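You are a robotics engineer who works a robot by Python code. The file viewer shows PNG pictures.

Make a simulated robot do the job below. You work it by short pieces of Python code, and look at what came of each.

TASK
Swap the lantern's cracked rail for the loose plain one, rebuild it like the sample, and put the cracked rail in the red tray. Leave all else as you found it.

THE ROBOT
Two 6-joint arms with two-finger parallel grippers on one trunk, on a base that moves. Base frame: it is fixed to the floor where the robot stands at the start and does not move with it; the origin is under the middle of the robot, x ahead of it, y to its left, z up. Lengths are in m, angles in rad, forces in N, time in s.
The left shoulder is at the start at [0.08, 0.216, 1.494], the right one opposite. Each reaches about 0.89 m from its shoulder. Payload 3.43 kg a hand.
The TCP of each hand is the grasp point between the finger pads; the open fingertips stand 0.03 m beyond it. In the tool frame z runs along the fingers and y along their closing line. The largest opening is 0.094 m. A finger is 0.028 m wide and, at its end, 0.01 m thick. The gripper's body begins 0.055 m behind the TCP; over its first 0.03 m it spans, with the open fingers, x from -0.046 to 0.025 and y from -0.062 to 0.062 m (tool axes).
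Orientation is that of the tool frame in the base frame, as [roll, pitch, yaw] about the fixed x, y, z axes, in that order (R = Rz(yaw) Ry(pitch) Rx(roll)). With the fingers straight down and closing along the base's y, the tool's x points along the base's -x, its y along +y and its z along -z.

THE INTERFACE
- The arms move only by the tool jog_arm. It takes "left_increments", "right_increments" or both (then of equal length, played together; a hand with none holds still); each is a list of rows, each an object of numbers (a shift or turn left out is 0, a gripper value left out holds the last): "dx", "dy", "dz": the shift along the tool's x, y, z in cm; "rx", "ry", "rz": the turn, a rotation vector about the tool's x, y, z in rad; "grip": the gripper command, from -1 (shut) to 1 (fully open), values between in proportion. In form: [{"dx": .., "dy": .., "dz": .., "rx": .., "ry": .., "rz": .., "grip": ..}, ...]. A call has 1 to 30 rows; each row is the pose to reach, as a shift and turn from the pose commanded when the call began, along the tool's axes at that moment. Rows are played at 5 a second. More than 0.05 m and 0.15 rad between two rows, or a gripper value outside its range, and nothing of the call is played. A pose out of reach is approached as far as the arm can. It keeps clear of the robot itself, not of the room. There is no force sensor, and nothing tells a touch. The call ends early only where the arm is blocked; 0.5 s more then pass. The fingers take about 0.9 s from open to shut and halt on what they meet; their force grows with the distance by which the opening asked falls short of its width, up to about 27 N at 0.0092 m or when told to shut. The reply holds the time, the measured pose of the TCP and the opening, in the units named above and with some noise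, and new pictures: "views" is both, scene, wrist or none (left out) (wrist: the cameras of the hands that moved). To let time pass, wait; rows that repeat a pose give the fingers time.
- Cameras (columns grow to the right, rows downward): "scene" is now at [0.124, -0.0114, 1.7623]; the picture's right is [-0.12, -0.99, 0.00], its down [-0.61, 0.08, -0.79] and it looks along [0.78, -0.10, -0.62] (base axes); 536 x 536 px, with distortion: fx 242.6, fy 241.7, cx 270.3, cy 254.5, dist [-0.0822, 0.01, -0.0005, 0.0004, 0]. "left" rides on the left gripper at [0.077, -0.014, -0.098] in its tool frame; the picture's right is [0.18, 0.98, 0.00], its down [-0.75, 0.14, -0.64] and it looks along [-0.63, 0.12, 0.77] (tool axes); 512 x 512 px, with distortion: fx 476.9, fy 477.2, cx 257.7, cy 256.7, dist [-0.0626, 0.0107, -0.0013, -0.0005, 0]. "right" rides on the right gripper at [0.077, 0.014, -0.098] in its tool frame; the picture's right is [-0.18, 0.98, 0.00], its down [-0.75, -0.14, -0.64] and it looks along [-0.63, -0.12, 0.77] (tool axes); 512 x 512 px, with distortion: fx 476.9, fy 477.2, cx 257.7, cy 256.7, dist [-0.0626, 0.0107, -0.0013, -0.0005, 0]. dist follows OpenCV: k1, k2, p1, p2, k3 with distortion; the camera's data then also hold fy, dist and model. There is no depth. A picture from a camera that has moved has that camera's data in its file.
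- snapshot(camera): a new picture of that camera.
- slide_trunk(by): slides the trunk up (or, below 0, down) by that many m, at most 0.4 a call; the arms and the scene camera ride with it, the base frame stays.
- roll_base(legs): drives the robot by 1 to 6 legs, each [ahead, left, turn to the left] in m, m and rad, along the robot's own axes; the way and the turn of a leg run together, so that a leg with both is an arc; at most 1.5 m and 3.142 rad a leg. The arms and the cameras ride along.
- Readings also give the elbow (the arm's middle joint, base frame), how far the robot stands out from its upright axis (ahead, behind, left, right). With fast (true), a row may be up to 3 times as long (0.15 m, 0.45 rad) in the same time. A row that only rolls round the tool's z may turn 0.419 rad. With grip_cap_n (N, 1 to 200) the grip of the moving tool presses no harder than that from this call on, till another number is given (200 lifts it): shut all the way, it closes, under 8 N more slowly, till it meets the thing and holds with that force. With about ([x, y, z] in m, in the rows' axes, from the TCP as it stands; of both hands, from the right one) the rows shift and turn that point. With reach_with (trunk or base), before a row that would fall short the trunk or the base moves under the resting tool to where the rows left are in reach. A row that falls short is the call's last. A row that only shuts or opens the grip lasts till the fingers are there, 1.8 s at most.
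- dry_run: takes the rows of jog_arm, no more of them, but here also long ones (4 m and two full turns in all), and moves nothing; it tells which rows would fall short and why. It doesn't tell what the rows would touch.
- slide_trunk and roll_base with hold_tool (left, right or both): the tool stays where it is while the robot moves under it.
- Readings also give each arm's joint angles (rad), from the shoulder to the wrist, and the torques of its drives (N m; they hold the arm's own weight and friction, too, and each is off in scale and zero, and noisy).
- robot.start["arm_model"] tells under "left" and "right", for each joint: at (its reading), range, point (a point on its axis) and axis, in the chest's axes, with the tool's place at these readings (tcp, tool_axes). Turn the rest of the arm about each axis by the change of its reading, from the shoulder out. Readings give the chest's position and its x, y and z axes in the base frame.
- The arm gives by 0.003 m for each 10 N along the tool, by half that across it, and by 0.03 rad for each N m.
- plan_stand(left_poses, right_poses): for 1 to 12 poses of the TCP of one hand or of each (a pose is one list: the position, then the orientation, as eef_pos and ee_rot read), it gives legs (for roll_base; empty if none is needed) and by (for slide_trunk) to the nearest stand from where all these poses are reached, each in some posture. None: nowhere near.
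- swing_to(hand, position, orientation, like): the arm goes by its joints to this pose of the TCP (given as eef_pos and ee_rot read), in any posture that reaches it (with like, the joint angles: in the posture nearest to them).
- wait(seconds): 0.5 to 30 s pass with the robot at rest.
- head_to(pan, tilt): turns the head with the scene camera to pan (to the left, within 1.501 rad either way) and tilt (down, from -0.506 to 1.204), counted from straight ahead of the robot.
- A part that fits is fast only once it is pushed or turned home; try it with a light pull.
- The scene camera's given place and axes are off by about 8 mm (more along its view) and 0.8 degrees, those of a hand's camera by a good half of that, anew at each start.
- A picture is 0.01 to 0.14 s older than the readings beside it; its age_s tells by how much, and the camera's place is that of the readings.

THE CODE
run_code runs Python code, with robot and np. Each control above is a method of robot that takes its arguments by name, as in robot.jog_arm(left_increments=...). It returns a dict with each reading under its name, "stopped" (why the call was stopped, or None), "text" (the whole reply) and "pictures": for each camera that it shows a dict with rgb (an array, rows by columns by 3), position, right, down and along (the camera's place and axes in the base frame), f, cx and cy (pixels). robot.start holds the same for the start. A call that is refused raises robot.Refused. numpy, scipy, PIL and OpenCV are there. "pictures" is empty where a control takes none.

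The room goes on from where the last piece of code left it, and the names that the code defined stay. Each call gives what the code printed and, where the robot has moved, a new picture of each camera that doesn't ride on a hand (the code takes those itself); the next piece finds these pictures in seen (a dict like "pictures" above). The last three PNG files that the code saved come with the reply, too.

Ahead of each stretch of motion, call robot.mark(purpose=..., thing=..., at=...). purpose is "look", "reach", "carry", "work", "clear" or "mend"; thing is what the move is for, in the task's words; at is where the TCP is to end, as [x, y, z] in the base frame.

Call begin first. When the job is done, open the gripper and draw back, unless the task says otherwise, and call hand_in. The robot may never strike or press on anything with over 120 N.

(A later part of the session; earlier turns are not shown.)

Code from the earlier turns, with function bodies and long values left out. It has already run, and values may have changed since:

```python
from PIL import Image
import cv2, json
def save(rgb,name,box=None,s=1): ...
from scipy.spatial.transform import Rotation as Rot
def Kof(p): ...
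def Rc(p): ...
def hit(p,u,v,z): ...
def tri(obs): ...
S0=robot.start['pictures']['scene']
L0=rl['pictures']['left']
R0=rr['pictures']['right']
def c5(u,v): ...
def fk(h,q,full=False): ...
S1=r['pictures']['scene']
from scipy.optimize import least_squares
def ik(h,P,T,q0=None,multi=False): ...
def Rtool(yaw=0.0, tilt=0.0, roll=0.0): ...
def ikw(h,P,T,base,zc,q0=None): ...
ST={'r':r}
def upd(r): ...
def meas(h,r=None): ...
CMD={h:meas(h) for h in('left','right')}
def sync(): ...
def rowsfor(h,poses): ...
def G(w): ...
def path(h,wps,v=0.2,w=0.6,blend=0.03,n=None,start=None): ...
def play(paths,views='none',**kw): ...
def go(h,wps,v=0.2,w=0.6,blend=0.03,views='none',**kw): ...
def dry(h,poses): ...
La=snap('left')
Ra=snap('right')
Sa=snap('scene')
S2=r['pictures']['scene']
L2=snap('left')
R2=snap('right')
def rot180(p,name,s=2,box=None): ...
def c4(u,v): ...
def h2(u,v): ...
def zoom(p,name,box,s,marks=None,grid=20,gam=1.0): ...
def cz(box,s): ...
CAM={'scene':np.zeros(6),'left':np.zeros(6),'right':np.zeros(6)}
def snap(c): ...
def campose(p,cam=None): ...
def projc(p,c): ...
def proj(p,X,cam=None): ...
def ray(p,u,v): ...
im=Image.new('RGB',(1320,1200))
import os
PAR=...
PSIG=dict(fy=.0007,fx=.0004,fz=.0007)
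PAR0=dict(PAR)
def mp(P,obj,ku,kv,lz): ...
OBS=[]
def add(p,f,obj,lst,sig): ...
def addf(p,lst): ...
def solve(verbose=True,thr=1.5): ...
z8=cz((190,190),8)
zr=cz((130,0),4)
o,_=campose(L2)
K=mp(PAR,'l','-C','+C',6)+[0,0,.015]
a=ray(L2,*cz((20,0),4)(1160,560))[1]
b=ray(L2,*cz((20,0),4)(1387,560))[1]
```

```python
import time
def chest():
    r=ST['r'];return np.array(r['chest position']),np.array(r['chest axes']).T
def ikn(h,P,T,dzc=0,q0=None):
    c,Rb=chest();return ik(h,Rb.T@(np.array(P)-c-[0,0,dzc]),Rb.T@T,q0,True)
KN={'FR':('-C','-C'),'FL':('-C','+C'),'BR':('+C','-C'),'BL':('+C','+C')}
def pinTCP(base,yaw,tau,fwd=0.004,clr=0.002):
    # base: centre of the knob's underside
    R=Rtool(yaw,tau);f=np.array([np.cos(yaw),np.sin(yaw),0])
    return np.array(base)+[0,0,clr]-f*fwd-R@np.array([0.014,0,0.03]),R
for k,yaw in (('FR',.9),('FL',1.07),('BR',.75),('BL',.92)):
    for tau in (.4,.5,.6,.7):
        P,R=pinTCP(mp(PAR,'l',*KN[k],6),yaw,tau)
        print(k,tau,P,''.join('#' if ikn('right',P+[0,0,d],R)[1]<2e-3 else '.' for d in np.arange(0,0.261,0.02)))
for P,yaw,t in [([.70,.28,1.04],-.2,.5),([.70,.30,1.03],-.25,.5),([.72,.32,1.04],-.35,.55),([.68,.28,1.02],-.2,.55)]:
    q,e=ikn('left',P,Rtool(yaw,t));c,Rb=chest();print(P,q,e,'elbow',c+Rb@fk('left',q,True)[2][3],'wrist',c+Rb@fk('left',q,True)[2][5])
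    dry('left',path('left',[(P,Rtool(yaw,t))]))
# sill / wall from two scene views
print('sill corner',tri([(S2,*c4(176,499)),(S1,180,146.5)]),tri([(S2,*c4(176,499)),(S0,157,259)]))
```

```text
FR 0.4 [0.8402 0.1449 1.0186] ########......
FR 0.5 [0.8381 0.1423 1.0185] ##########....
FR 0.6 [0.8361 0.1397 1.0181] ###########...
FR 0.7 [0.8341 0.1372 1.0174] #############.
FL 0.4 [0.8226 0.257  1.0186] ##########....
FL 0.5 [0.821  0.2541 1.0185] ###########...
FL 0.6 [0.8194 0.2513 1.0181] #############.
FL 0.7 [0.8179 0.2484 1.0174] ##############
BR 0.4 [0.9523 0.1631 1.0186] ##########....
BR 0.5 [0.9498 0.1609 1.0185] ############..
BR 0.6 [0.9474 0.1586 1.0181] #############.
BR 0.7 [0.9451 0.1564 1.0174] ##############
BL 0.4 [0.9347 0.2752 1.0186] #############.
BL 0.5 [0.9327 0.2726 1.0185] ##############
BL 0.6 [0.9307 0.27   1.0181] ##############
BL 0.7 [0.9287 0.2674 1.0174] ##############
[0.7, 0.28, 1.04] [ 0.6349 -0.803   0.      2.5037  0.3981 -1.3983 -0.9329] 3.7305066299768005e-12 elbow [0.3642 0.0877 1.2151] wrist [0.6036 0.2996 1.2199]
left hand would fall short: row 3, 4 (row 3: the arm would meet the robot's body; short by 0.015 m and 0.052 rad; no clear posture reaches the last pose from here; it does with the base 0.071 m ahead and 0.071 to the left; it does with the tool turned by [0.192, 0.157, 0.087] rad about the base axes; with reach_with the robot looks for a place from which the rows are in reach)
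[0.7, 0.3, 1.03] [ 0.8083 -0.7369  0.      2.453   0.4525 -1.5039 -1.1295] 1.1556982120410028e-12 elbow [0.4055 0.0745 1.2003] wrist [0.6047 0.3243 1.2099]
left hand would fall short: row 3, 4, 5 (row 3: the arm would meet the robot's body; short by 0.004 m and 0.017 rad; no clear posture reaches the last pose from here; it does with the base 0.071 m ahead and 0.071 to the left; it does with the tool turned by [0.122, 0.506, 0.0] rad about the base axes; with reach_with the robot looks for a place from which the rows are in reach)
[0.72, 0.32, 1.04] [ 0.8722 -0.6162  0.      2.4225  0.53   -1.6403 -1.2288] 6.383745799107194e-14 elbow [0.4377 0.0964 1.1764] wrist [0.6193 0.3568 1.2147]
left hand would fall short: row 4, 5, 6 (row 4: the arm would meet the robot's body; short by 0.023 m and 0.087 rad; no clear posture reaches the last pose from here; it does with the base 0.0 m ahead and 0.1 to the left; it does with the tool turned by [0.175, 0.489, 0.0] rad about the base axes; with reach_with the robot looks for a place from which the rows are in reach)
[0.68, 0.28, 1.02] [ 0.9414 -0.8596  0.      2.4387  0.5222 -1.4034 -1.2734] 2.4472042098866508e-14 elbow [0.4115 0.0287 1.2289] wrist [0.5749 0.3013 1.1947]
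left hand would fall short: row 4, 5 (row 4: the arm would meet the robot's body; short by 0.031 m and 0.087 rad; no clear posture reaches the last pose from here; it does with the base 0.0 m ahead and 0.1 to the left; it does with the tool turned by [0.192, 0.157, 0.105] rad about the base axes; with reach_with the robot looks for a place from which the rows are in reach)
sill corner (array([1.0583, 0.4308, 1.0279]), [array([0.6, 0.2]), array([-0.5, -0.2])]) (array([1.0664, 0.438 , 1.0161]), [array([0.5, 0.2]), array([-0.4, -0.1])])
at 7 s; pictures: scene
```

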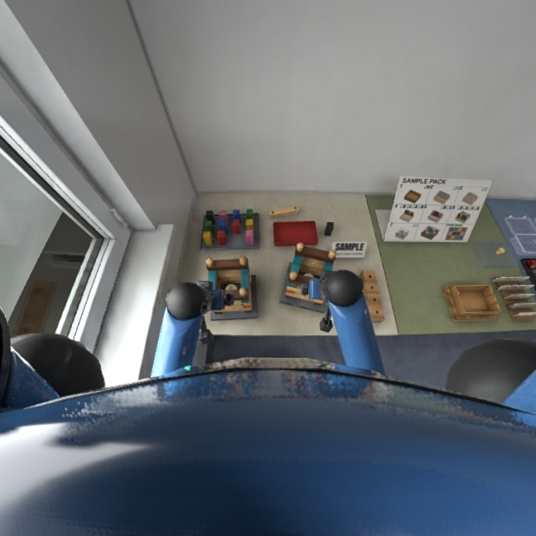

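```python
for P,yaw,t in [([.685,.235,1.03],-.15,.5),([.69,.245,1.04],-.15,.5),([.70,.25,1.04],-.15,.55),([.67,.24,1.02],-.1,.55)]:
    q,e=ikn('left',P,Rtool(yaw,t));c,Rb=chest();print(P,q,e,'elbow',c+Rb@fk('left',q,True)[2][3],'wrist',c+Rb@fk('left',q,True)[2][5])
    dry('left',path('left',[(P,Rtool(yaw,t))]))
TAU=0.6
Pg,Rg=pinTCP(mp(PAR,'l',*KN['FR'],6),0.9,TAU)
pre=Pg-Rg[:,2]*0.055
pl=path('left',[([.69,.245,1.04],Rtool(-.15,.5))],n=9)
pr=path('right',[([0.815,0.0,1.085],Rtool(.5,.5),G(.05)),(pre,Rg,G(.05))],n=9)
print(pre,robot.dry_run(left_increments=rowsfor('left',pl),right_increments=rowsfor('right',pr))['text'])
q,e=ikn('right',Pg,Rg);print(q,c+fk('right',q,True)[2]@Rb.T)
```

```text
[0.685, 0.235, 1.03] [ 0.0418 -0.9341  0.      2.4998  0.1506 -1.0884 -0.3186] 3.281036802973614e-11 elbow [0.2731 0.2082 1.2481] wrist [0.5878 0.2497 1.2099]
every row is in reach
[0.69, 0.245, 1.04] [ 0.2108 -0.9119  0.      2.5276  0.2283 -1.1695 -0.4919] 1.1588667787945829e-15 elbow [0.2881 0.1654 1.2422] wrist [0.5928 0.2597 1.2199]
every row is in reach
[0.7, 0.25, 1.04] [ 0.3083 -0.8983  0.      2.509   0.3027 -1.1476 -0.6073] 2.1386355921869547e-15 elbow [0.3001 0.1426 1.2387] wrist [0.594  0.2661 1.2147]
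left hand would fall short: row 4 (row 4: the arm would meet the robot's body; short by 0.008 m and 0.017 rad; no clear posture reaches the last pose from here; it does with the base 0.0 m ahead and 0.1 to the left; it does with the tool turned by [0.035, 0.262, 0.0] rad about the base axes; with reach_with the robot looks for a place from which the rows are in reach)
[0.67, 0.24, 1.02] [ 0.216  -1.0079  0.      2.4603  0.2547 -0.9561 -0.5   ] 8.689105004193317e-14 elbow [0.2667 0.1572 1.2687] wrist [0.5634 0.2507 1.1947]
every row is in reach
[0.8168 0.1154 1.0635] every row is in reach
[-0.8138 -0.143   0.      2.0106 -0.0009 -1.2683  0.0033] [[ 0.5782 -0.1861  1.5956]
 [ 0.5783 -0.1861  1.4937]
 [ 0.5689 -0.1982  1.3861]
 [ 0.5695 -0.1979  1.1296]
 [ 0.6363 -0.1131  1.1241]
 [ 0.7641  0.0491  1.1874]
 [ 0.7887  0.0801  1.1296]]
at 7 s; pictures: scene
```

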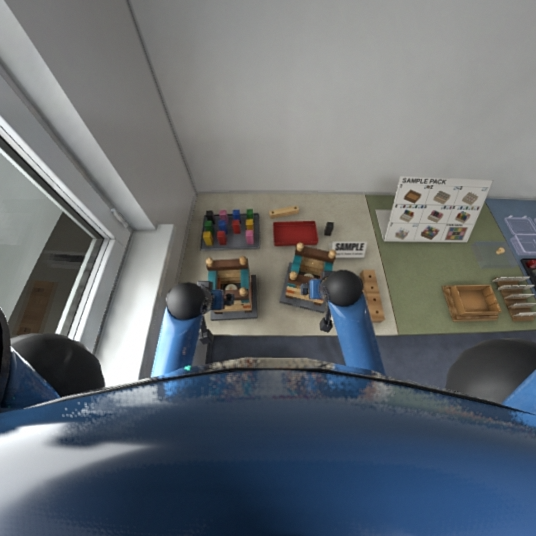

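```python
LOBS=([.685,.235,1.03],Rtool(-.15,.5))
pl=path('left',[LOBS],n=6)
pr=path('right',[([0.815,0.0,1.085],Rtool(.5,.5),G(.05)),(pre,Rg,G(.05))],n=11)
robot.mark(purpose='reach',thing='lantern pin (front right)',at=Pg.tolist())
r=play({'left':pl,'right':pr})
L3=snap('left');R3=snap('right')
def lanpts(obj='l',layers=range(0,7)):
    return [mp(PAR,obj,a,b,l) for a in('-O','-I','+I','+O') for b in('-O','-I','+I','+O') for l in layers]
kp=[mp(PAR,'l',*KN[k],'k') for k in KN]
zoom(L3,'a.png',(0,0,512,400),3,proj(L3,kp+[mp(PAR,'l','-O',b,l) for b in('-O','+O') for l in range(7)]))
zoom(R3,'b.png',(0,0,512,400),3,proj(R3,kp+[mp(PAR,'l',a,b,l) for a,b in(('-O','-O'),('+O','-O'),('-O','+O')) for l in (4,5,6)]))
```

```text
left t=10.0 at [0.6879 0.2359 1.0288] err mm [ 2.9  0.9 -1.2] rot [0.0039 0.0045 0.0001] gap 0.0941
right t=10.0 at [0.8183 0.1164 1.0636] err mm [1.5398 0.9903 0.0738] rot [-0.0036 -0.003   0.0014] gap 0.0502
Traceback (most recent call last):
  File "code16", line 7, in <module>
    L3=snap('left');R3=snap('right')
  File "code11", line 7, in snap
    if c!='scene': p['tool']=meas(c);p['gap']=r[c+'_finger_gap']
                                              ~^^^^^^^^^^^^^^^^^
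KeyError: 'left_finger_gap'
at 10 s; pictures: scene
```

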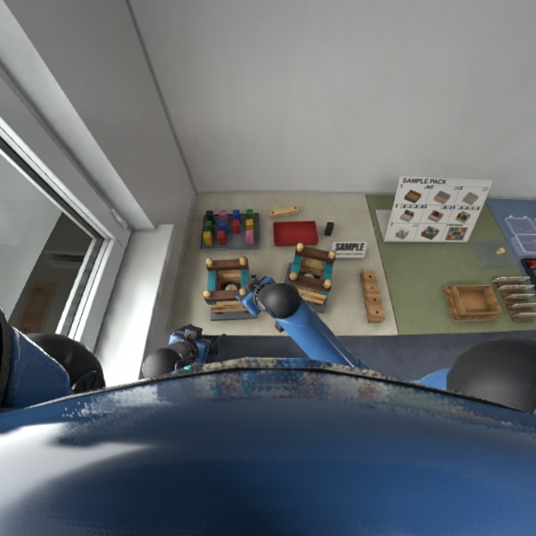

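```python
x=robot.snapshot(camera='left');print(x.keys(),x['text'])
for h in('left','right'):
    P,R=meas(h)
    for i in range(4):
        p=robot.snapshot(camera=h)['pictures'][h];print(h,p['position'],p['along'],'rel',R.T@(p['position']-P),Rot.from_matrix(R.T@Rc(p)).as_rotvec())
for p in(L2,R2): P,R=p['tool'];print('rel',R.T@(p['position']-P),Rot.from_matrix(R.T@Rc(p)).as_rotvec())
```

```text
dict_keys(['stopped', 'text', 'taken', 'pictures']) taken
left [0.5723 0.2397 1.0793] [ 0.9273 -0.0184 -0.3739] rel [ 0.0771 -0.0133 -0.099 ] [-0.5816 -0.4812  1.3259]
left [0.5723 0.2397 1.0793] [ 0.9273 -0.0184 -0.3739] rel [ 0.0771 -0.0133 -0.099 ] [-0.5816 -0.4812  1.3259]
left [0.5723 0.2397 1.0793] [ 0.9273 -0.0184 -0.3739] rel [ 0.0771 -0.0133 -0.099 ] [-0.5816 -0.4812  1.3259]
left [0.5723 0.2397 1.0793] [ 0.9273 -0.0184 -0.3739] rel [ 0.0771 -0.0133 -0.099 ] [-0.5816 -0.4812  1.3259]
right [0.7336 0.0333 1.1004] [ 0.6854  0.6724 -0.2796] rel [ 0.0764  0.0147 -0.0968] [-0.5028 -0.6077  1.6773]
right [0.7336 0.0333 1.1004] [ 0.6854  0.6724 -0.2796] rel [ 0.0764  0.0147 -0.0968] [-0.5028 -0.6077  1.6773]
right [0.7336 0.0333 1.1004] [ 0.6854  0.6724 -0.2796] rel [ 0.0764  0.0147 -0.0968] [-0.5028 -0.6077  1.6773]
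right [0.7336 0.0333 1.1004] [ 0.6854  0.6724 -0.2796] rel [ 0.0764  0.0147 -0.0968] [-0.5028 -0.6077  1.6773]
rel [ 0.0767 -0.0142 -0.0988] [-0.5799 -0.4796  1.3244]
rel [ 0.0765  0.0139 -0.0992] [-0.5022 -0.6098  1.6774]
at 10 s; pictures: none, as the robot has not moved
```

```python
MS={'left':[],'right':[]}
for p in(L2,R2): P,R=p['tool'];MS[p['cam']].append(np.r_[R.T@(p['position']-P),Rot.from_matrix(R.T@Rc(p)).as_rotvec()])
for p in(L0,R0):
    P,R=meas(p['cam'],robot.start);MS[p['cam']].append(np.r_[R.T@(p['position']-P),Rot.from_matrix(R.T@Rc(p)).as_rotvec()])
def addms():
    for h in MS:
        P,R=meas(h);p=robot.snapshot(camera=h)['pictures'][h];MS[h].append(np.r_[R.T@(p['position']-P),Rot.from_matrix(R.T@Rc(p)).as_rotvec()])
addms()
MOUNT={h:(np.array([.077,s*.014,-.098]),Rot.from_rotvec(np.mean(MS[h],0)[3:]).as_matrix()) for h,s in(('left',-1),('right',1))}
for h in MOUNT: print(np.mean(MS[h],0),MOUNT[h][1].T)
def toolof(p):
    t,M=MOUNT[p['cam']];R=Rc(p)@M.T;return np.array(p['position'])-R@t,R
for p in(L2,R2): p['tool']=toolof(p)
def snap(c):
    p=robot.snapshot(camera=c)['pictures'][c];p['cam']=c
    if c!='scene': p['tool']=toolof(p);p['gap']=ST['r'][c+'_finger_gap']
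    return p
def actual(h): return snap(h)['tool']
def sync(hs=('left','right')):
    for h in hs: CMD[h]=actual(h)
def play(paths,views='none',**kw):
    n=max(len(p) for p in paths.values())
    paths={h:list(p)+[p[-1]]*(n-len(p)) for h,p in paths.items()}
    for k in range(0,n,30):
        a={h+'_increments':rowsfor(h,p[k:k+30]) for h,p in paths.items()}
        r=upd(robot.jog_arm(views=views,**a,**kw))
        for h,p in paths.items(): CMD[h]=(np.array(p[k:k+30][-1][0]),p[k:k+30][-1][1])
        if r['stopped']:
            print('STOPPED',r['stopped']);print(r['text']);break
    addms()
    for h in paths:
        P,R=actual(h);print(h,'t=%.1f'%r['t'],'at',P,'err mm',np.round((P-CMD[h][0])*1000,1),'mrad',np.round(1000*Rot.from_matrix(R@CMD[h][1].T).as_rotvec(),1),'gap',r[h+'_finger_gap'],'tq',r[h+'_joint torques'])
    print('chest',r['chest position'])
    return r
solve()
L3=snap('left');R3=snap('right');S3=snap('scene')
print(L3['tool'][0],CMD['left'][0],R3['tool'][0],CMD['right'][0])
kp=[mp(PAR,'l',*KN[k],'k') for k in KN]
zoom(L3,'a.png',(0,0,512,400),3,proj(L3,kp+[mp(PAR,'l','-O',b,l) for b in('-O','+O') for l in range(7)]))
zoom(R3,'b.png',(0,0,512,400),3,proj(R3,kp+[mp(PAR,'l',a,b,l) for a,b in(('-O','-O'),('+O','-O'),('-O','+O')) for l in (4,5,6)]))
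zoom(S3,'c.png',(190,190,400,345),6)
```

```text
[ 0.0767 -0.0135 -0.0983 -0.5809 -0.4806  1.3248] [[ 0.185   0.9827 -0.0009]
 [-0.7536  0.1413 -0.642 ]
 [-0.6308  0.1194  0.7667]]
[ 0.0767  0.0148 -0.0977 -0.5028 -0.6088  1.6763] [[-0.1843  0.9829  0.0017]
 [-0.7549 -0.1404 -0.6407]
 [-0.6294 -0.1194  0.7678]]
cost 33.71414995818023 {'lx': '0.8890(1.5)', 'ly': '0.2120(0.4)', 'la': '0.1587(2.4)', 'sx': '0.9639(1.6)', 'sy': '-0.0732(0.3)', 'sa': '-0.1532(2.5)', 'zt': '0.7819(2.0)', 'tp': '0.0228(0.8)', 'pl': '0.0893(0.4)', 'h': '0.0299(0.1)', 'w': '0.0276(0.2)', 's': '0.1138(0.5)', 'kh': '0.0270(0.3)', 'fy': '0.0477(0.6)', 'fx': '0.0138(0.2)', 'fz': '0.0300(0.7)'}
scene [-0.001   0.0004 -0.0033 -0.0107 -0.0052 -0.0106] [0.0034 0.0035 0.0038 0.0037 0.0036 0.0037]
left [-0.0013  0.005   0.005  -0.0031 -0.0014  0.0016] [0.0006 0.0007 0.0017 0.0018 0.0017 0.002 ]
right [ 0.0012 -0.001   0.0027  0.008   0.0112 -0.0022] [0.0006 0.0007 0.0018 0.0016 0.0019 0.0019]
[0.6875 0.2366 1.0298] [0.685 0.235 1.03 ] [0.8184 0.1177 1.0628] [0.8168 0.1154 1.0635]
at 10 s; pictures: a.png, b.png, c.png
```

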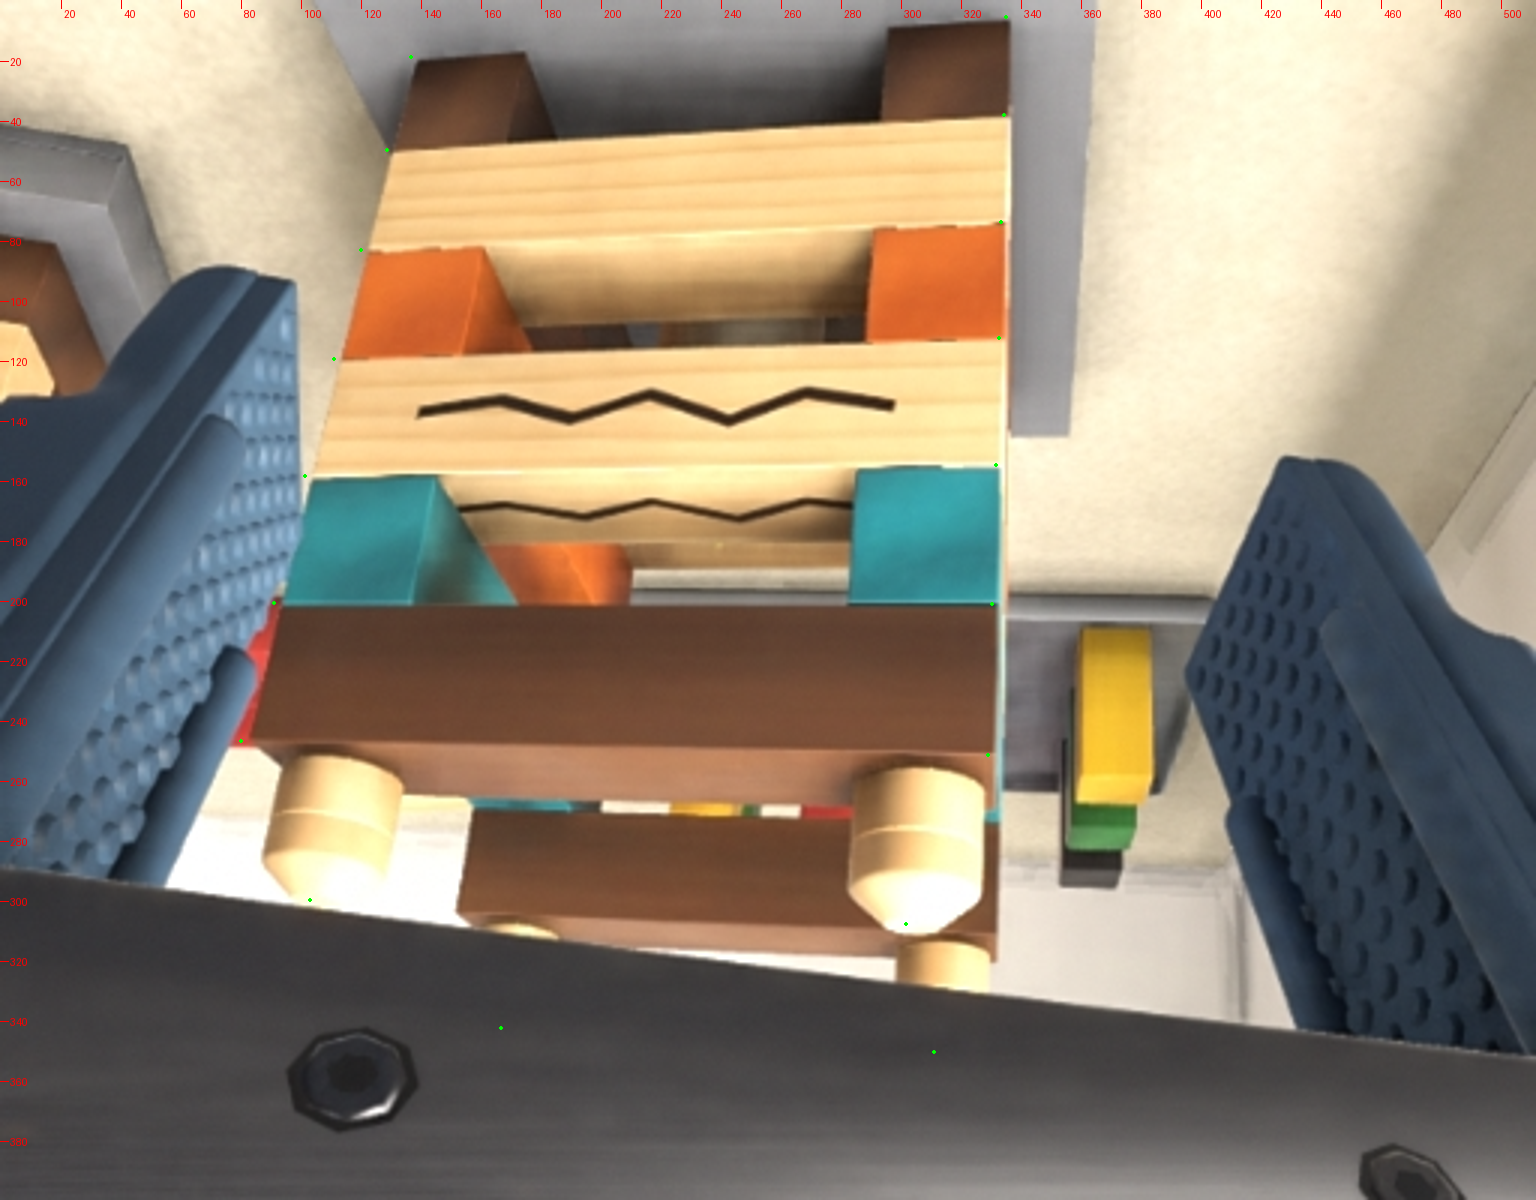

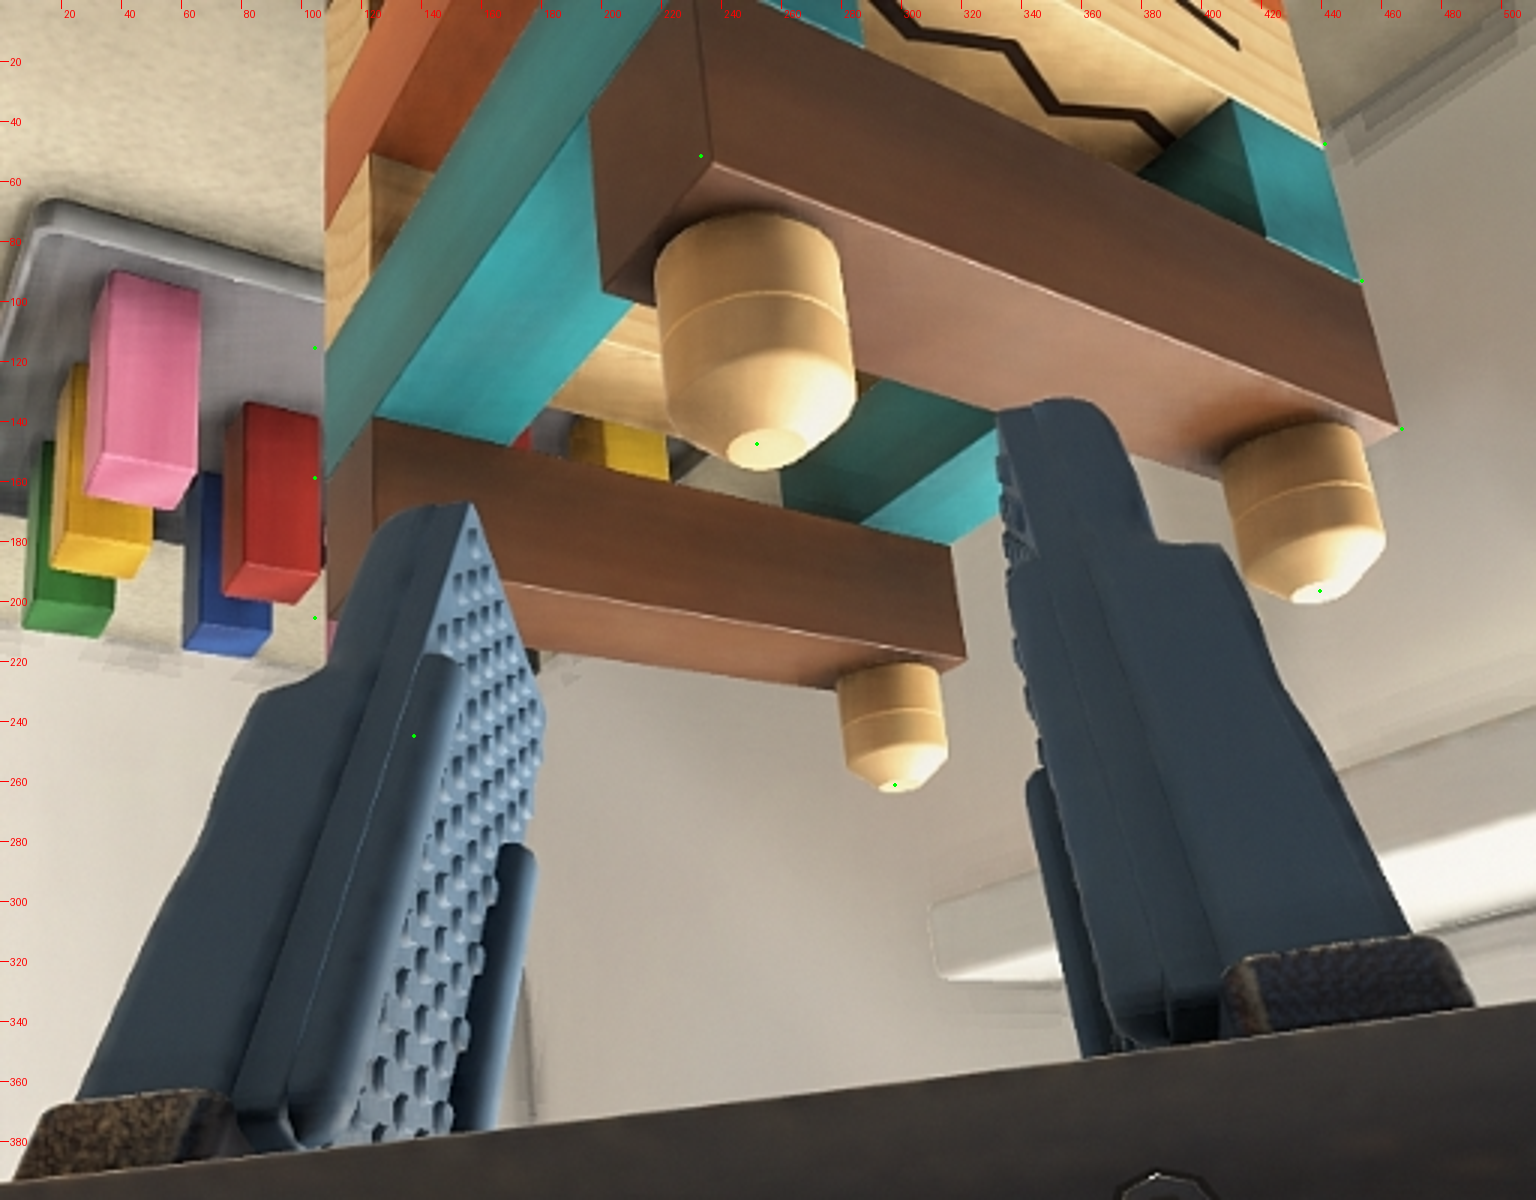

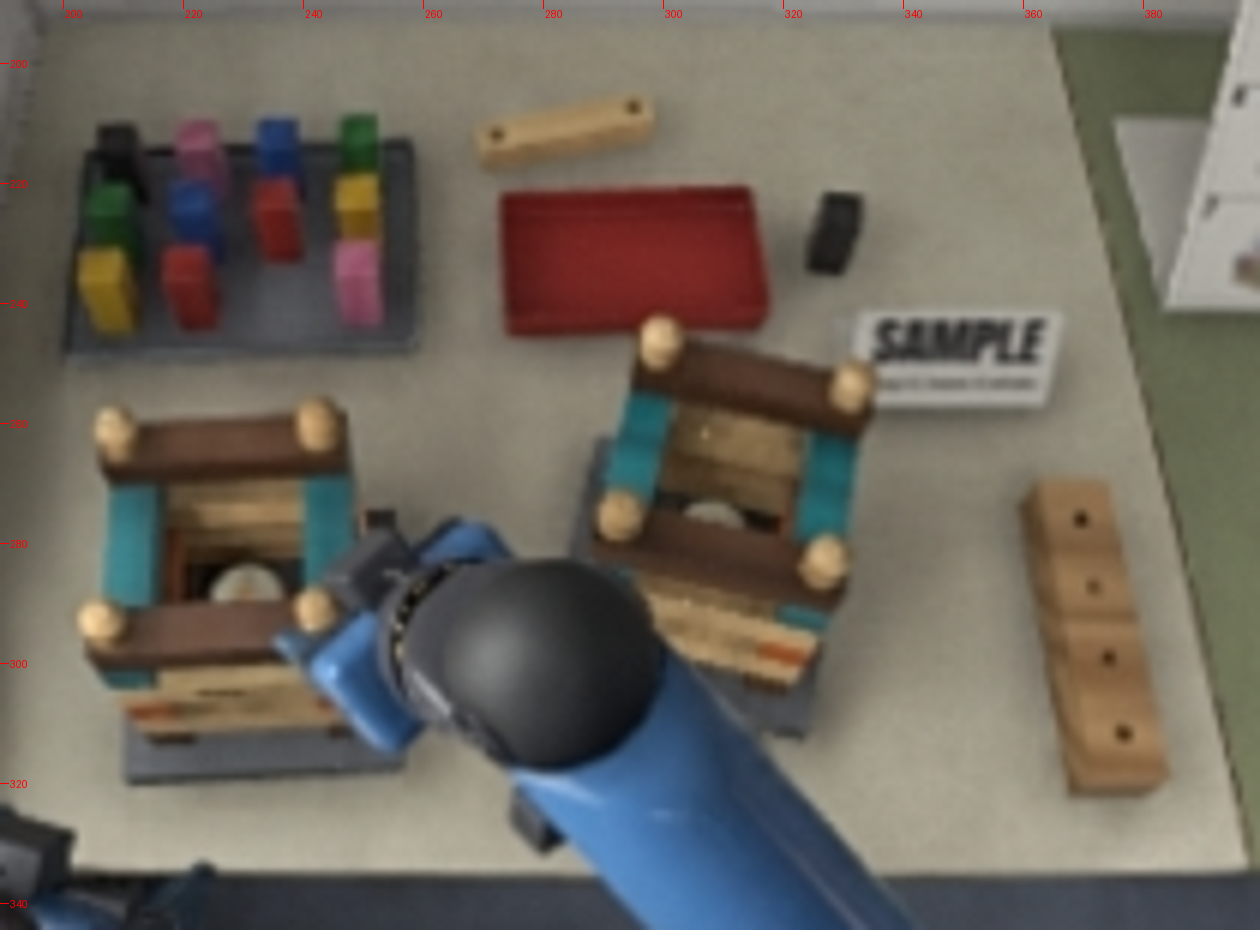

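```python
z3=cz((0,0),3)
add(L3,z3,'l',[('-O','-O',0,417,61),('-O','-I',0,526,52),('-O','+I',0,888,29),('-O','+O',0,1010,20),('-O','-O',1,391,152),('-O','+O',1,1009,116),('-O','-O',2,368,252),('-O','-I',2,484,247),('-O','+I',2,873,229),('-O','+O',2,1004,225),('-O','-O',3,343,359),('-O','+O',3,1002,338),('-O','-I',3,462,354),('-O','+I',3,866,342),('-O','-O',4,312,480),('-O','-I',4,437,475),('-O','+I',4,856,469),('-O','+O',4,999,468),('-O','-O',5,283,604),('-O','+O',5,998,604),('-O','-I',5,412,604),('-O','+I',5,849,604),('-O','-O',6,250,740),('-O','+O',6,995,753),('+I','-O',6,457,912),('+I','-O',5,472,811)],0.6)
add(R3,z3,'l',[('-O','-O',6,713,161),('-I','-O',6,603,291),('-O','+O',6,1398,426),('-O','+O',5,1361,283),('-I','-O',5,588,109),('-O','+O',4,1323,149),('-O','+I',4,1232,98),('-O','+I',5,1267,237),('+I','+O',6,967,658),('+I','+O',5,950,544),('+I','-O',5,373,417),('-C','-C','k',766,446),('-C','+C','k',1319,594),('+C','+C','k',899,786)],0.6)
def addf(p,lst):
    for sx,sy,uv in lst: OBS.append((p,(lambda P,p=p,sx=sx,sy=sy:p['tool'][0]+p['tool'][1]@np.array([sx*P['fx'],sy*(P['fy']-0.047+p['gap']/2),P['fz']])),np.array(uv),1.0,('f',sx,sy)))
addf(R3,[(1,-1,z3(471,500)),(-1,-1,z3(546,717)),(1,1,z3(996,411))])
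solve()
for k in KN: print(k,mp(PAR,'l',*KN[k],6))
```

```text
cost 67.78153147280366 {'lx': '0.8877(0.4)', 'ly': '0.2120(0.3)', 'la': '0.1580(1.6)', 'sx': '0.9620(0.5)', 'sy': '-0.0732(0.3)', 'sa': '-0.1536(2.1)', 'zt': '0.7837(1.0)', 'tp': '0.0230(0.8)', 'pl': '0.0893(0.3)', 'h': '0.0298(0.1)', 'w': '0.0274(0.1)', 's': '0.1135(0.3)', 'kh': '0.0271(0.2)', 'fy': '0.0481(0.3)', 'fx': '0.0139(0.1)', 'fz': '0.0298(0.7)'}
scene [-0.0014  0.0014 -0.0043 -0.0104 -0.0048 -0.0095] [0.0034 0.0034 0.0037 0.0037 0.0036 0.0037]
left [-0.0019  0.0055  0.0035 -0.0033 -0.0006  0.0028] [0.0005 0.0006 0.0009 0.0014 0.0015 0.0012]
right [ 0.0011 -0.0002  0.0006  0.009   0.0113 -0.0011] [0.0004 0.0006 0.0009 0.0013 0.0015 0.0014]
right ('l', '-O', '+O', 6) [0.8928 1.3643]
FR [0.8406 0.1471 0.9853]
FL [0.8227 0.2592 0.9853]
BR [0.9526 0.1649 0.9853]
BL [0.9348 0.277  0.9853]
at 10 s; pictures: none, as the robot has not moved
```

```python
sync()
Pg,Rg=pinTCP(mp(PAR,'l',*KN['FR'],6),0.9,TAU,clr=0.0025)
r=go('right',[(Pg,Rg)],v=0.08)
R4=snap('right')
r=play({'right':[(Pg,Rg,-1)]})
R5=snap('right')
zoom(R4,'a.png',(100,60,420,380),3);zoom(R5,'b.png',(100,60,420,380),3)
```

```text
right t=11.4 at [0.8347 0.1379 1.0219] err mm [-0.  -1.8  1.4] mrad [ 6.5 -0.6  0.8] gap 0.0502 tq [-0.42, 6.4, -0.57, 7.68, 0.01, 0.7, -0.07]
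chest [0.4813, 0.0219, 1.4932]
right t=12.8 at [0.8348 0.1381 1.0219] err mm [ 0.1 -1.7  1.4] mrad [5.5 0.4 1.4] gap 0.0228 tq [-1.07, 7.89, -0.64, 8.65, -0.23, 1.02, -0.07]
chest [0.4813, 0.0219, 1.4931]
at 13 s; pictures: scene, a.png, b.png
```

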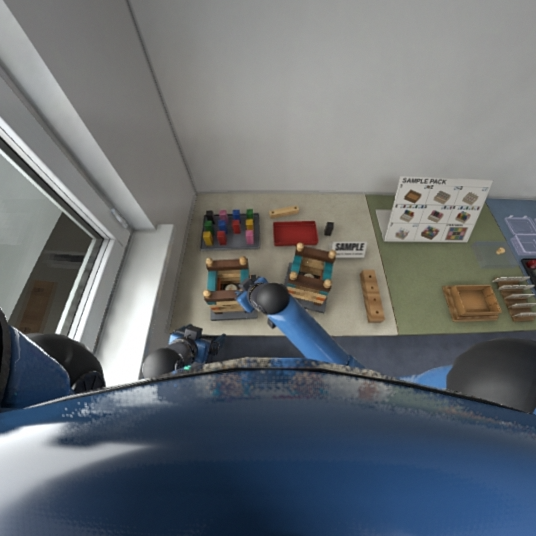

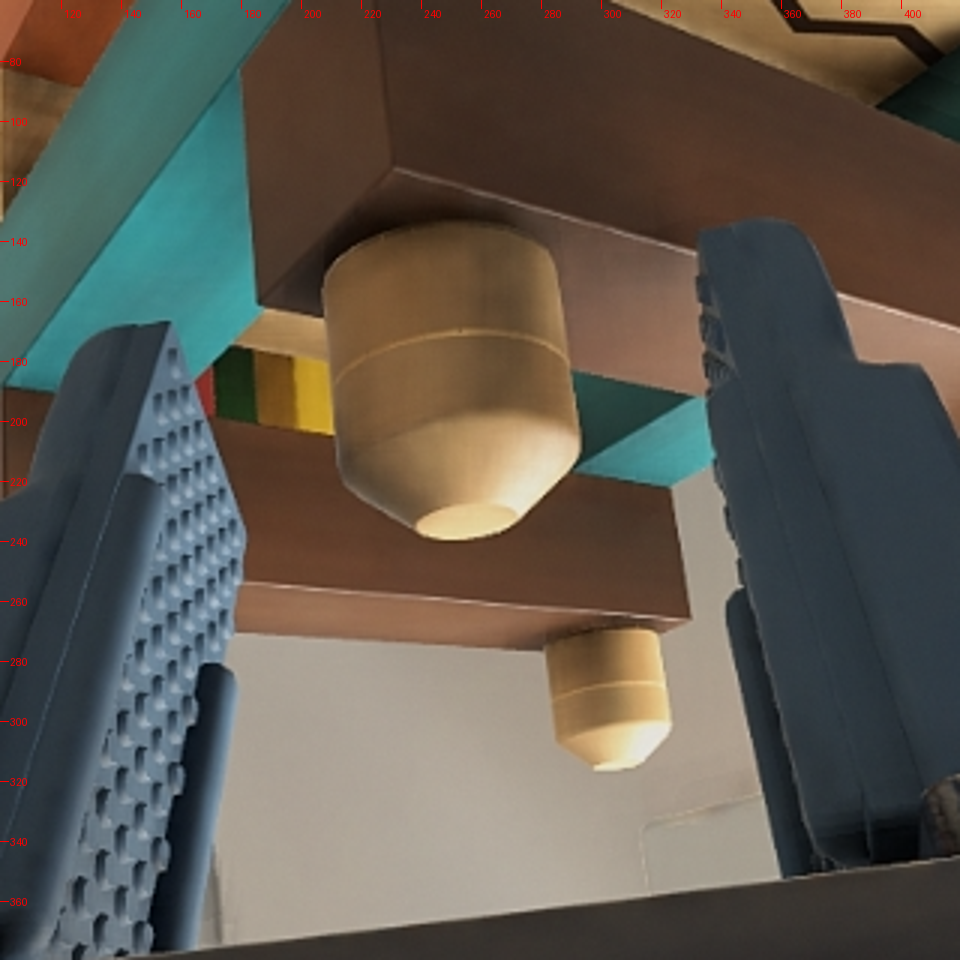

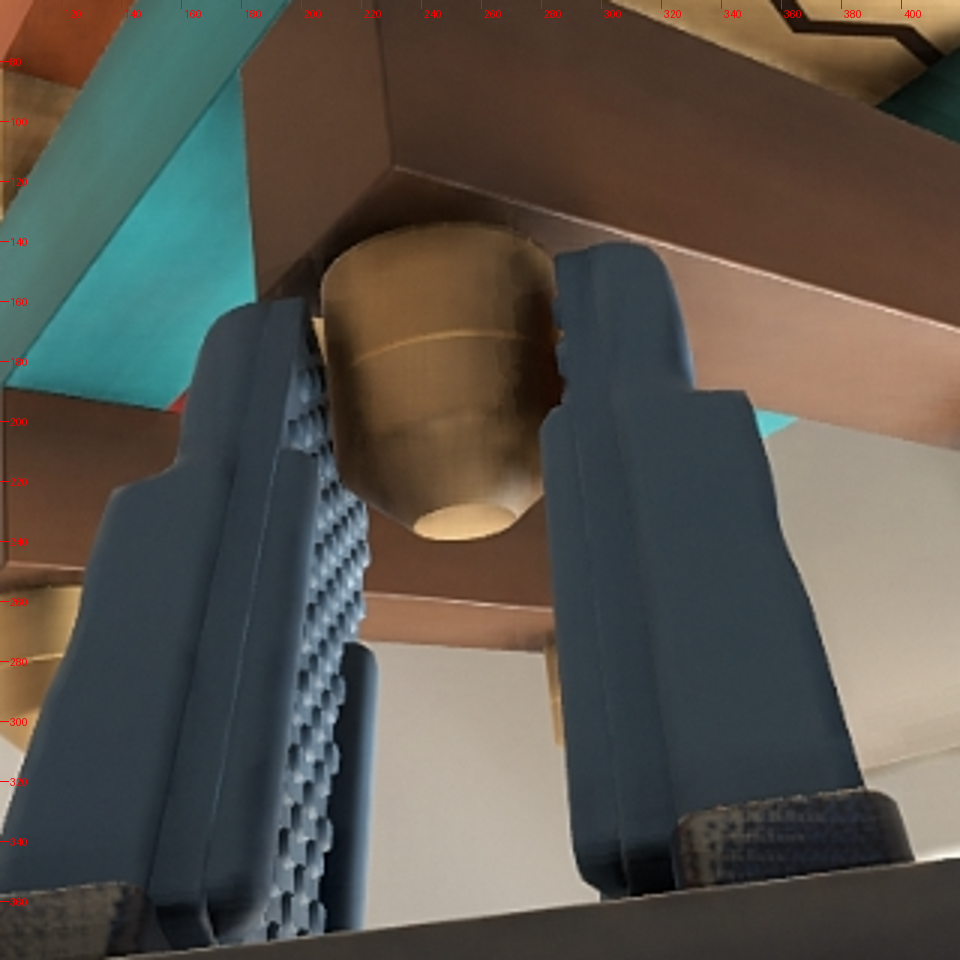

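```python
GR={'FR':R5['tool']}
robot.mark(purpose='work',thing='lantern pin (front right)',at=(Pg+[0,0,.025]).tolist())
r=go('right',[(Pg+[0,0,.025],Rg)],v=0.03)
R6=snap('right');L6=snap('left')
zoom(R6,'a.png',(100,0,420,320),3);zoom(L6,'b.png',(40,150,360,340),4)
```

```text
right t=15.0 at [0.8343 0.1373 1.0454] err mm [-0.5 -2.4 -0.1] mrad [5.4 0.9 0.7] gap 0.0228 tq [-0.93, 5.64, -1.36, 6.9, -0.09, 0.75, -0.07]
chest [0.4813, 0.0218, 1.4931]
at 15 s; pictures: scene, a.png, b.png
```

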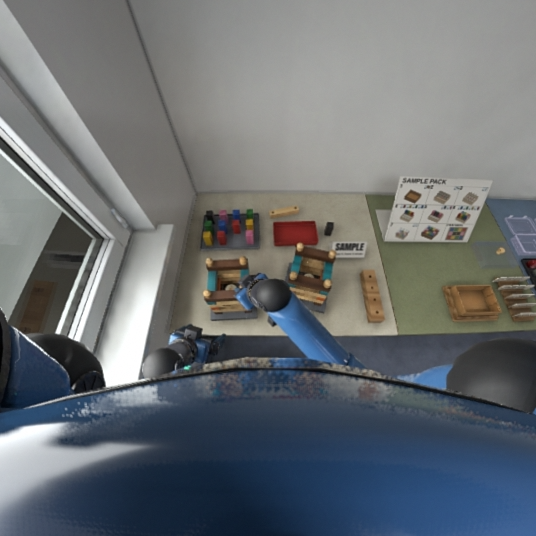

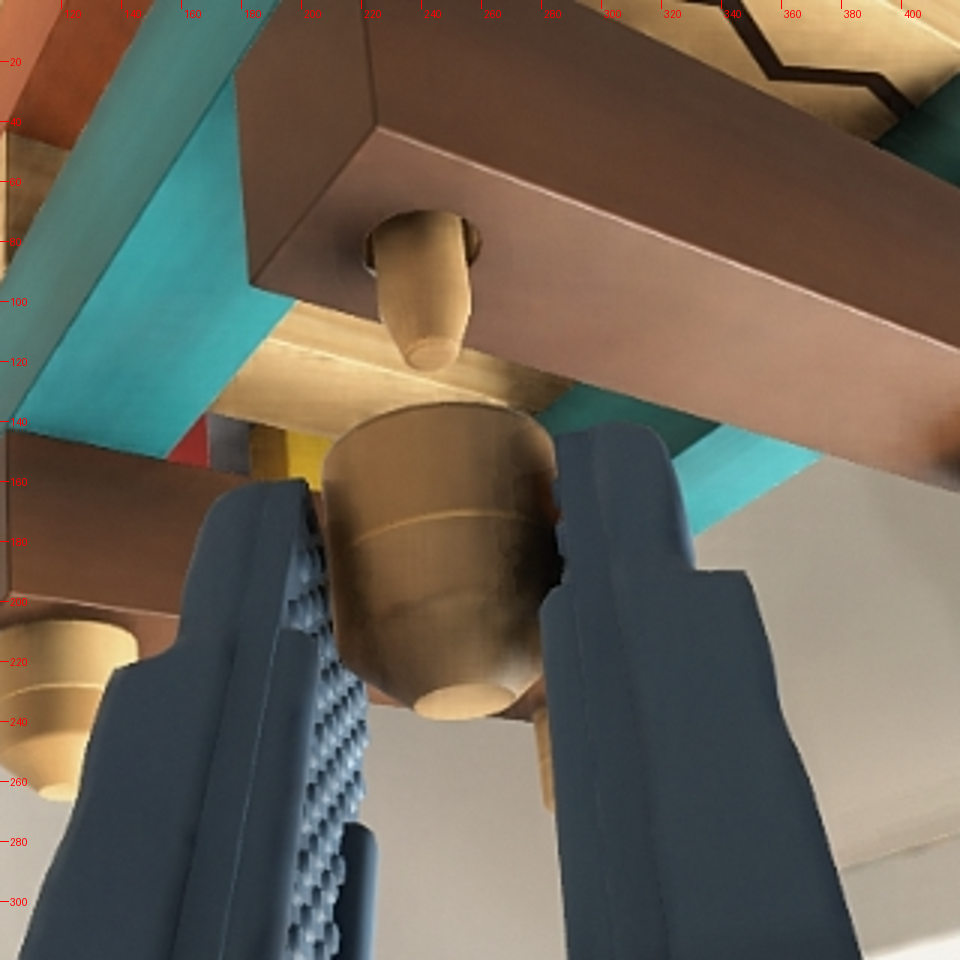

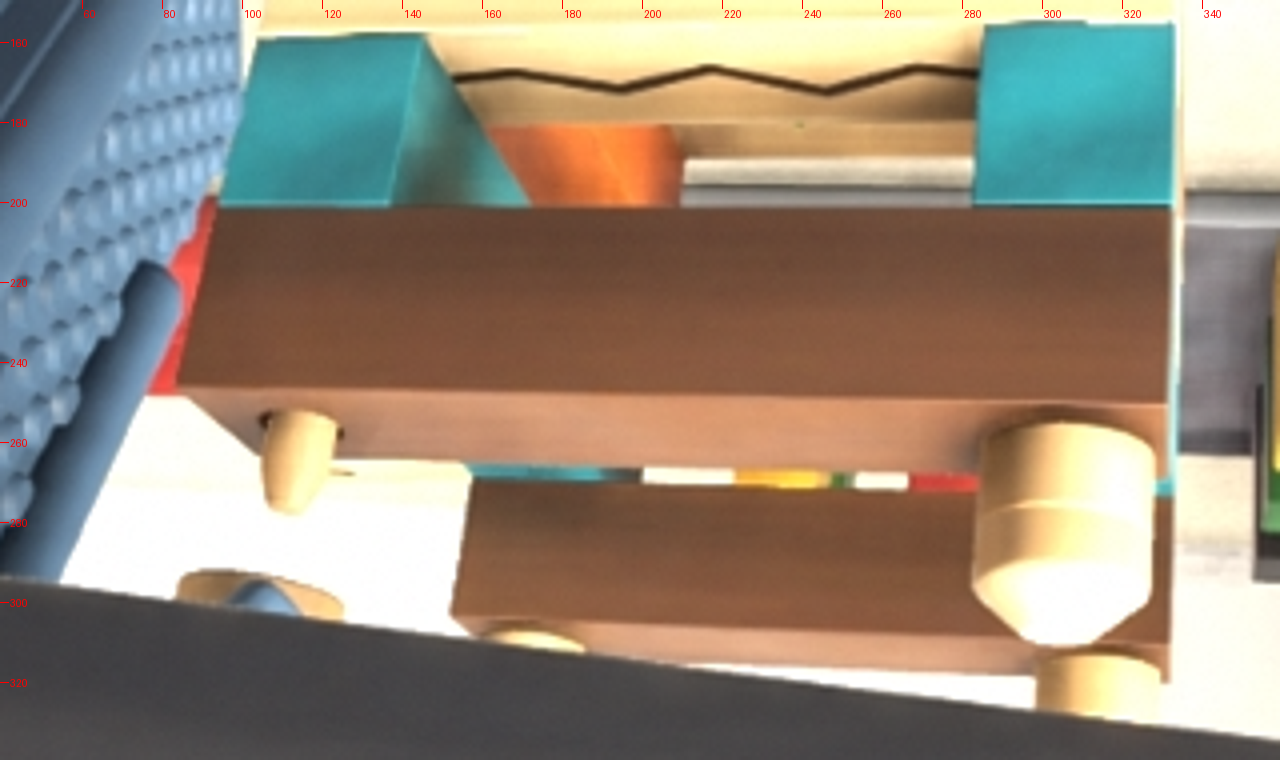

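```python
z6=cz((100,0),3);zl=cz((40,150),4)
print('tip',tri([(R6,*z6(431,353)),(L6,*zl(287,508))]))
o,_=campose(R6);H=mp(PAR,'l',*KN['FR'],6)
def wid(p,a,b,X):
    o,d1=ray(p,*a);_,d2=ray(p,*b);return 2*np.sin(np.arccos(d1@d2)/2)*np.linalg.norm(X-o)
print('hole',wid(R6,z6(363,250),z6(482,237),H),'post',wid(R6,z6(372,250),z6(466,240),H),'tip',wid(R6,z6(404,356),z6(458,350),H+[0,0,.014]),'holec',hit(R6,*z6(422,244),H[2]),H)
zs=cz((190,190),6);ZT=PAR['zt']
for n,uv in dict(e1=(250,874),e2=(600,873),e3=(1245,870),sign=(858,406),sign2=(1048,406),blkFL=(1068,797),blkBL=(1020,510)).items(): print(n,hit(S3,*zs(*uv),ZT))
print('wicker',hit(S3,443,286,ZT+.03),hit(S3,453,320,ZT))
CAPSPOT={'FR':(.822,.04),'FL':(.825,-.02),'BR':(.828,-.08),'BL':(.835,-.19)}
def capin(tool,base): return tool[1].T@(np.array(base)-tool[0])
CAPOFF={'FR':capin(R5['tool'],H)};print(CAPOFF)
Rs=Rtool(0.3,TAU);Ps=np.r_[CAPSPOT['FR'],ZT-0.0005]-Rs@CAPOFF['FR'];print(Ps)
pp=path('right',[(Pg+[0,0,.035],Rg,None,.1),([.812,.05,1.05],Rtool(.6,TAU)),(Ps+[0,0,.03],Rs),(Ps,Rs,None,.04)],v=.22,blend=.04)
print(len(pp));dry('right',pp)
```

```text
tip (array([0.8416, 0.1478, 0.9974]), [array([0.1, 1.2]), array([-0.2, -0.6])])
hole 0.012834683142968133 post 0.01014017081152032 tip 0.005659323087054577 holec [0.8393 0.146  0.9853] [0.8406 0.1471 0.9853]
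e1 [0.739  0.198  0.7837]
e2 [ 0.7627 -0.0233  0.7837]
e3 [ 0.8002 -0.441   0.7837]
sign [ 1.1208 -0.1934  0.7837]
sign2 [ 1.1353 -0.3374  0.7837]
blkFL [ 0.839  -0.3272  0.7837]
blkBL [ 1.0462 -0.3094  0.7837]
wicker [ 1.0111 -0.6565  0.8137] [ 0.8755 -0.6879  0.7837]
{'FR': array([0.012 , 0.001 , 0.0362])}
[0.8123 0.036  0.8198]
13
every row is in reach
at 15 s; pictures: scene
```

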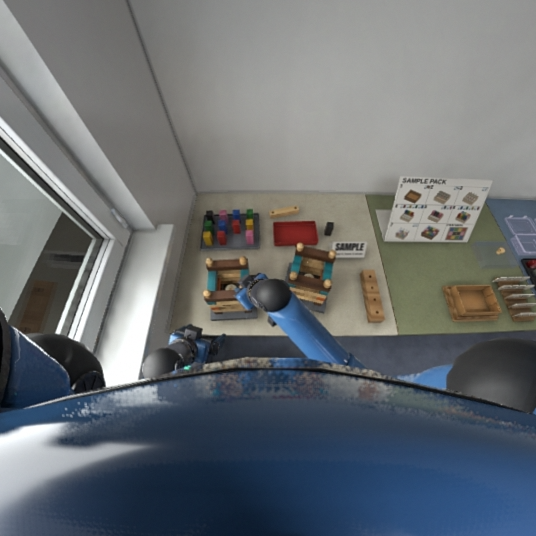

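```python
CAPSPOT={'FR':(.812,.04),'FL':(.815,-.02),'BR':(.818,-.08),'BL':(.821,-.14)}
Ps=np.r_[CAPSPOT['FR'],ZT-0.0005]-Rs@CAPOFF['FR']
robot.mark(purpose='carry',thing='lantern cap (front right)',at=Ps.tolist())
r=go('right',[(Pg+[0,0,.035],Rg,None,.1),([.805,.05,1.05],Rtool(.6,TAU)),(Ps+[0,0,.03],Rs),(Ps,Rs,None,.04)],v=.22,blend=.04)
R7=snap('right');zoom(R7,'a.png',(0,0,512,400),2)
P,R=R7['tool'];print('cap base',P+R@CAPOFF['FR'])
```

```text
right t=18.1 at [0.8008 0.0355 0.8199] err mm [-1.4 -0.4  0. ] mrad [5.6 0.6 2.3] gap 0.0228 tq [-0.84, 2.97, -1.3, 6.29, -0.49, 0.3, -0.04]
chest [0.4812, 0.0217, 1.4932]
cap base [0.8106 0.0398 0.7832]
at 18 s; pictures: scene, a.png
```

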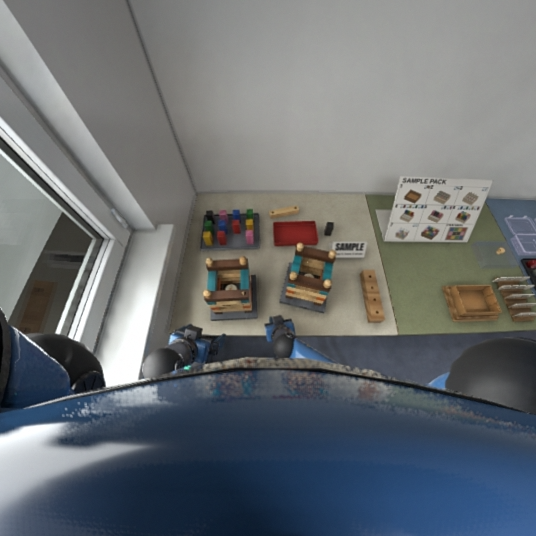

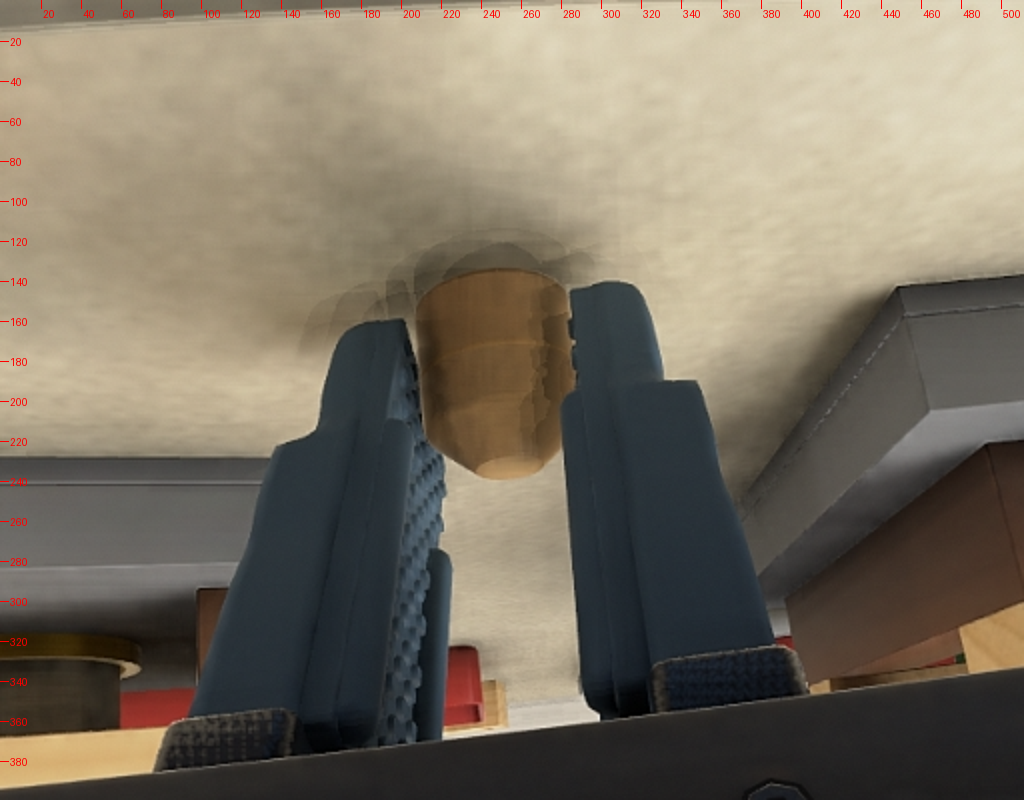

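```python
zoom(R7,'a.png',(360,120,512,340),6)
zoom(R7,'b.png',(0,90,310,380),4,proj(R7,[mp(PAR,'s','-P',b,l) for b in('+P',) for l in('t',0)]+[mp(PAR,'s','-O','+I',0),mp(PAR,'s','-O','+I',1)]))
print(proj(R7,[mp(PAR,'l','-P','-P','t'),mp(PAR,'l','-P','-P',0),mp(PAR,'l','-O','-O',0)]))
```

```text
[[448.1099 150.0582]
 [464.0676 212.4429]
 [491.9878 226.6034]]
at 18 s; pictures: a.png, b.png
```

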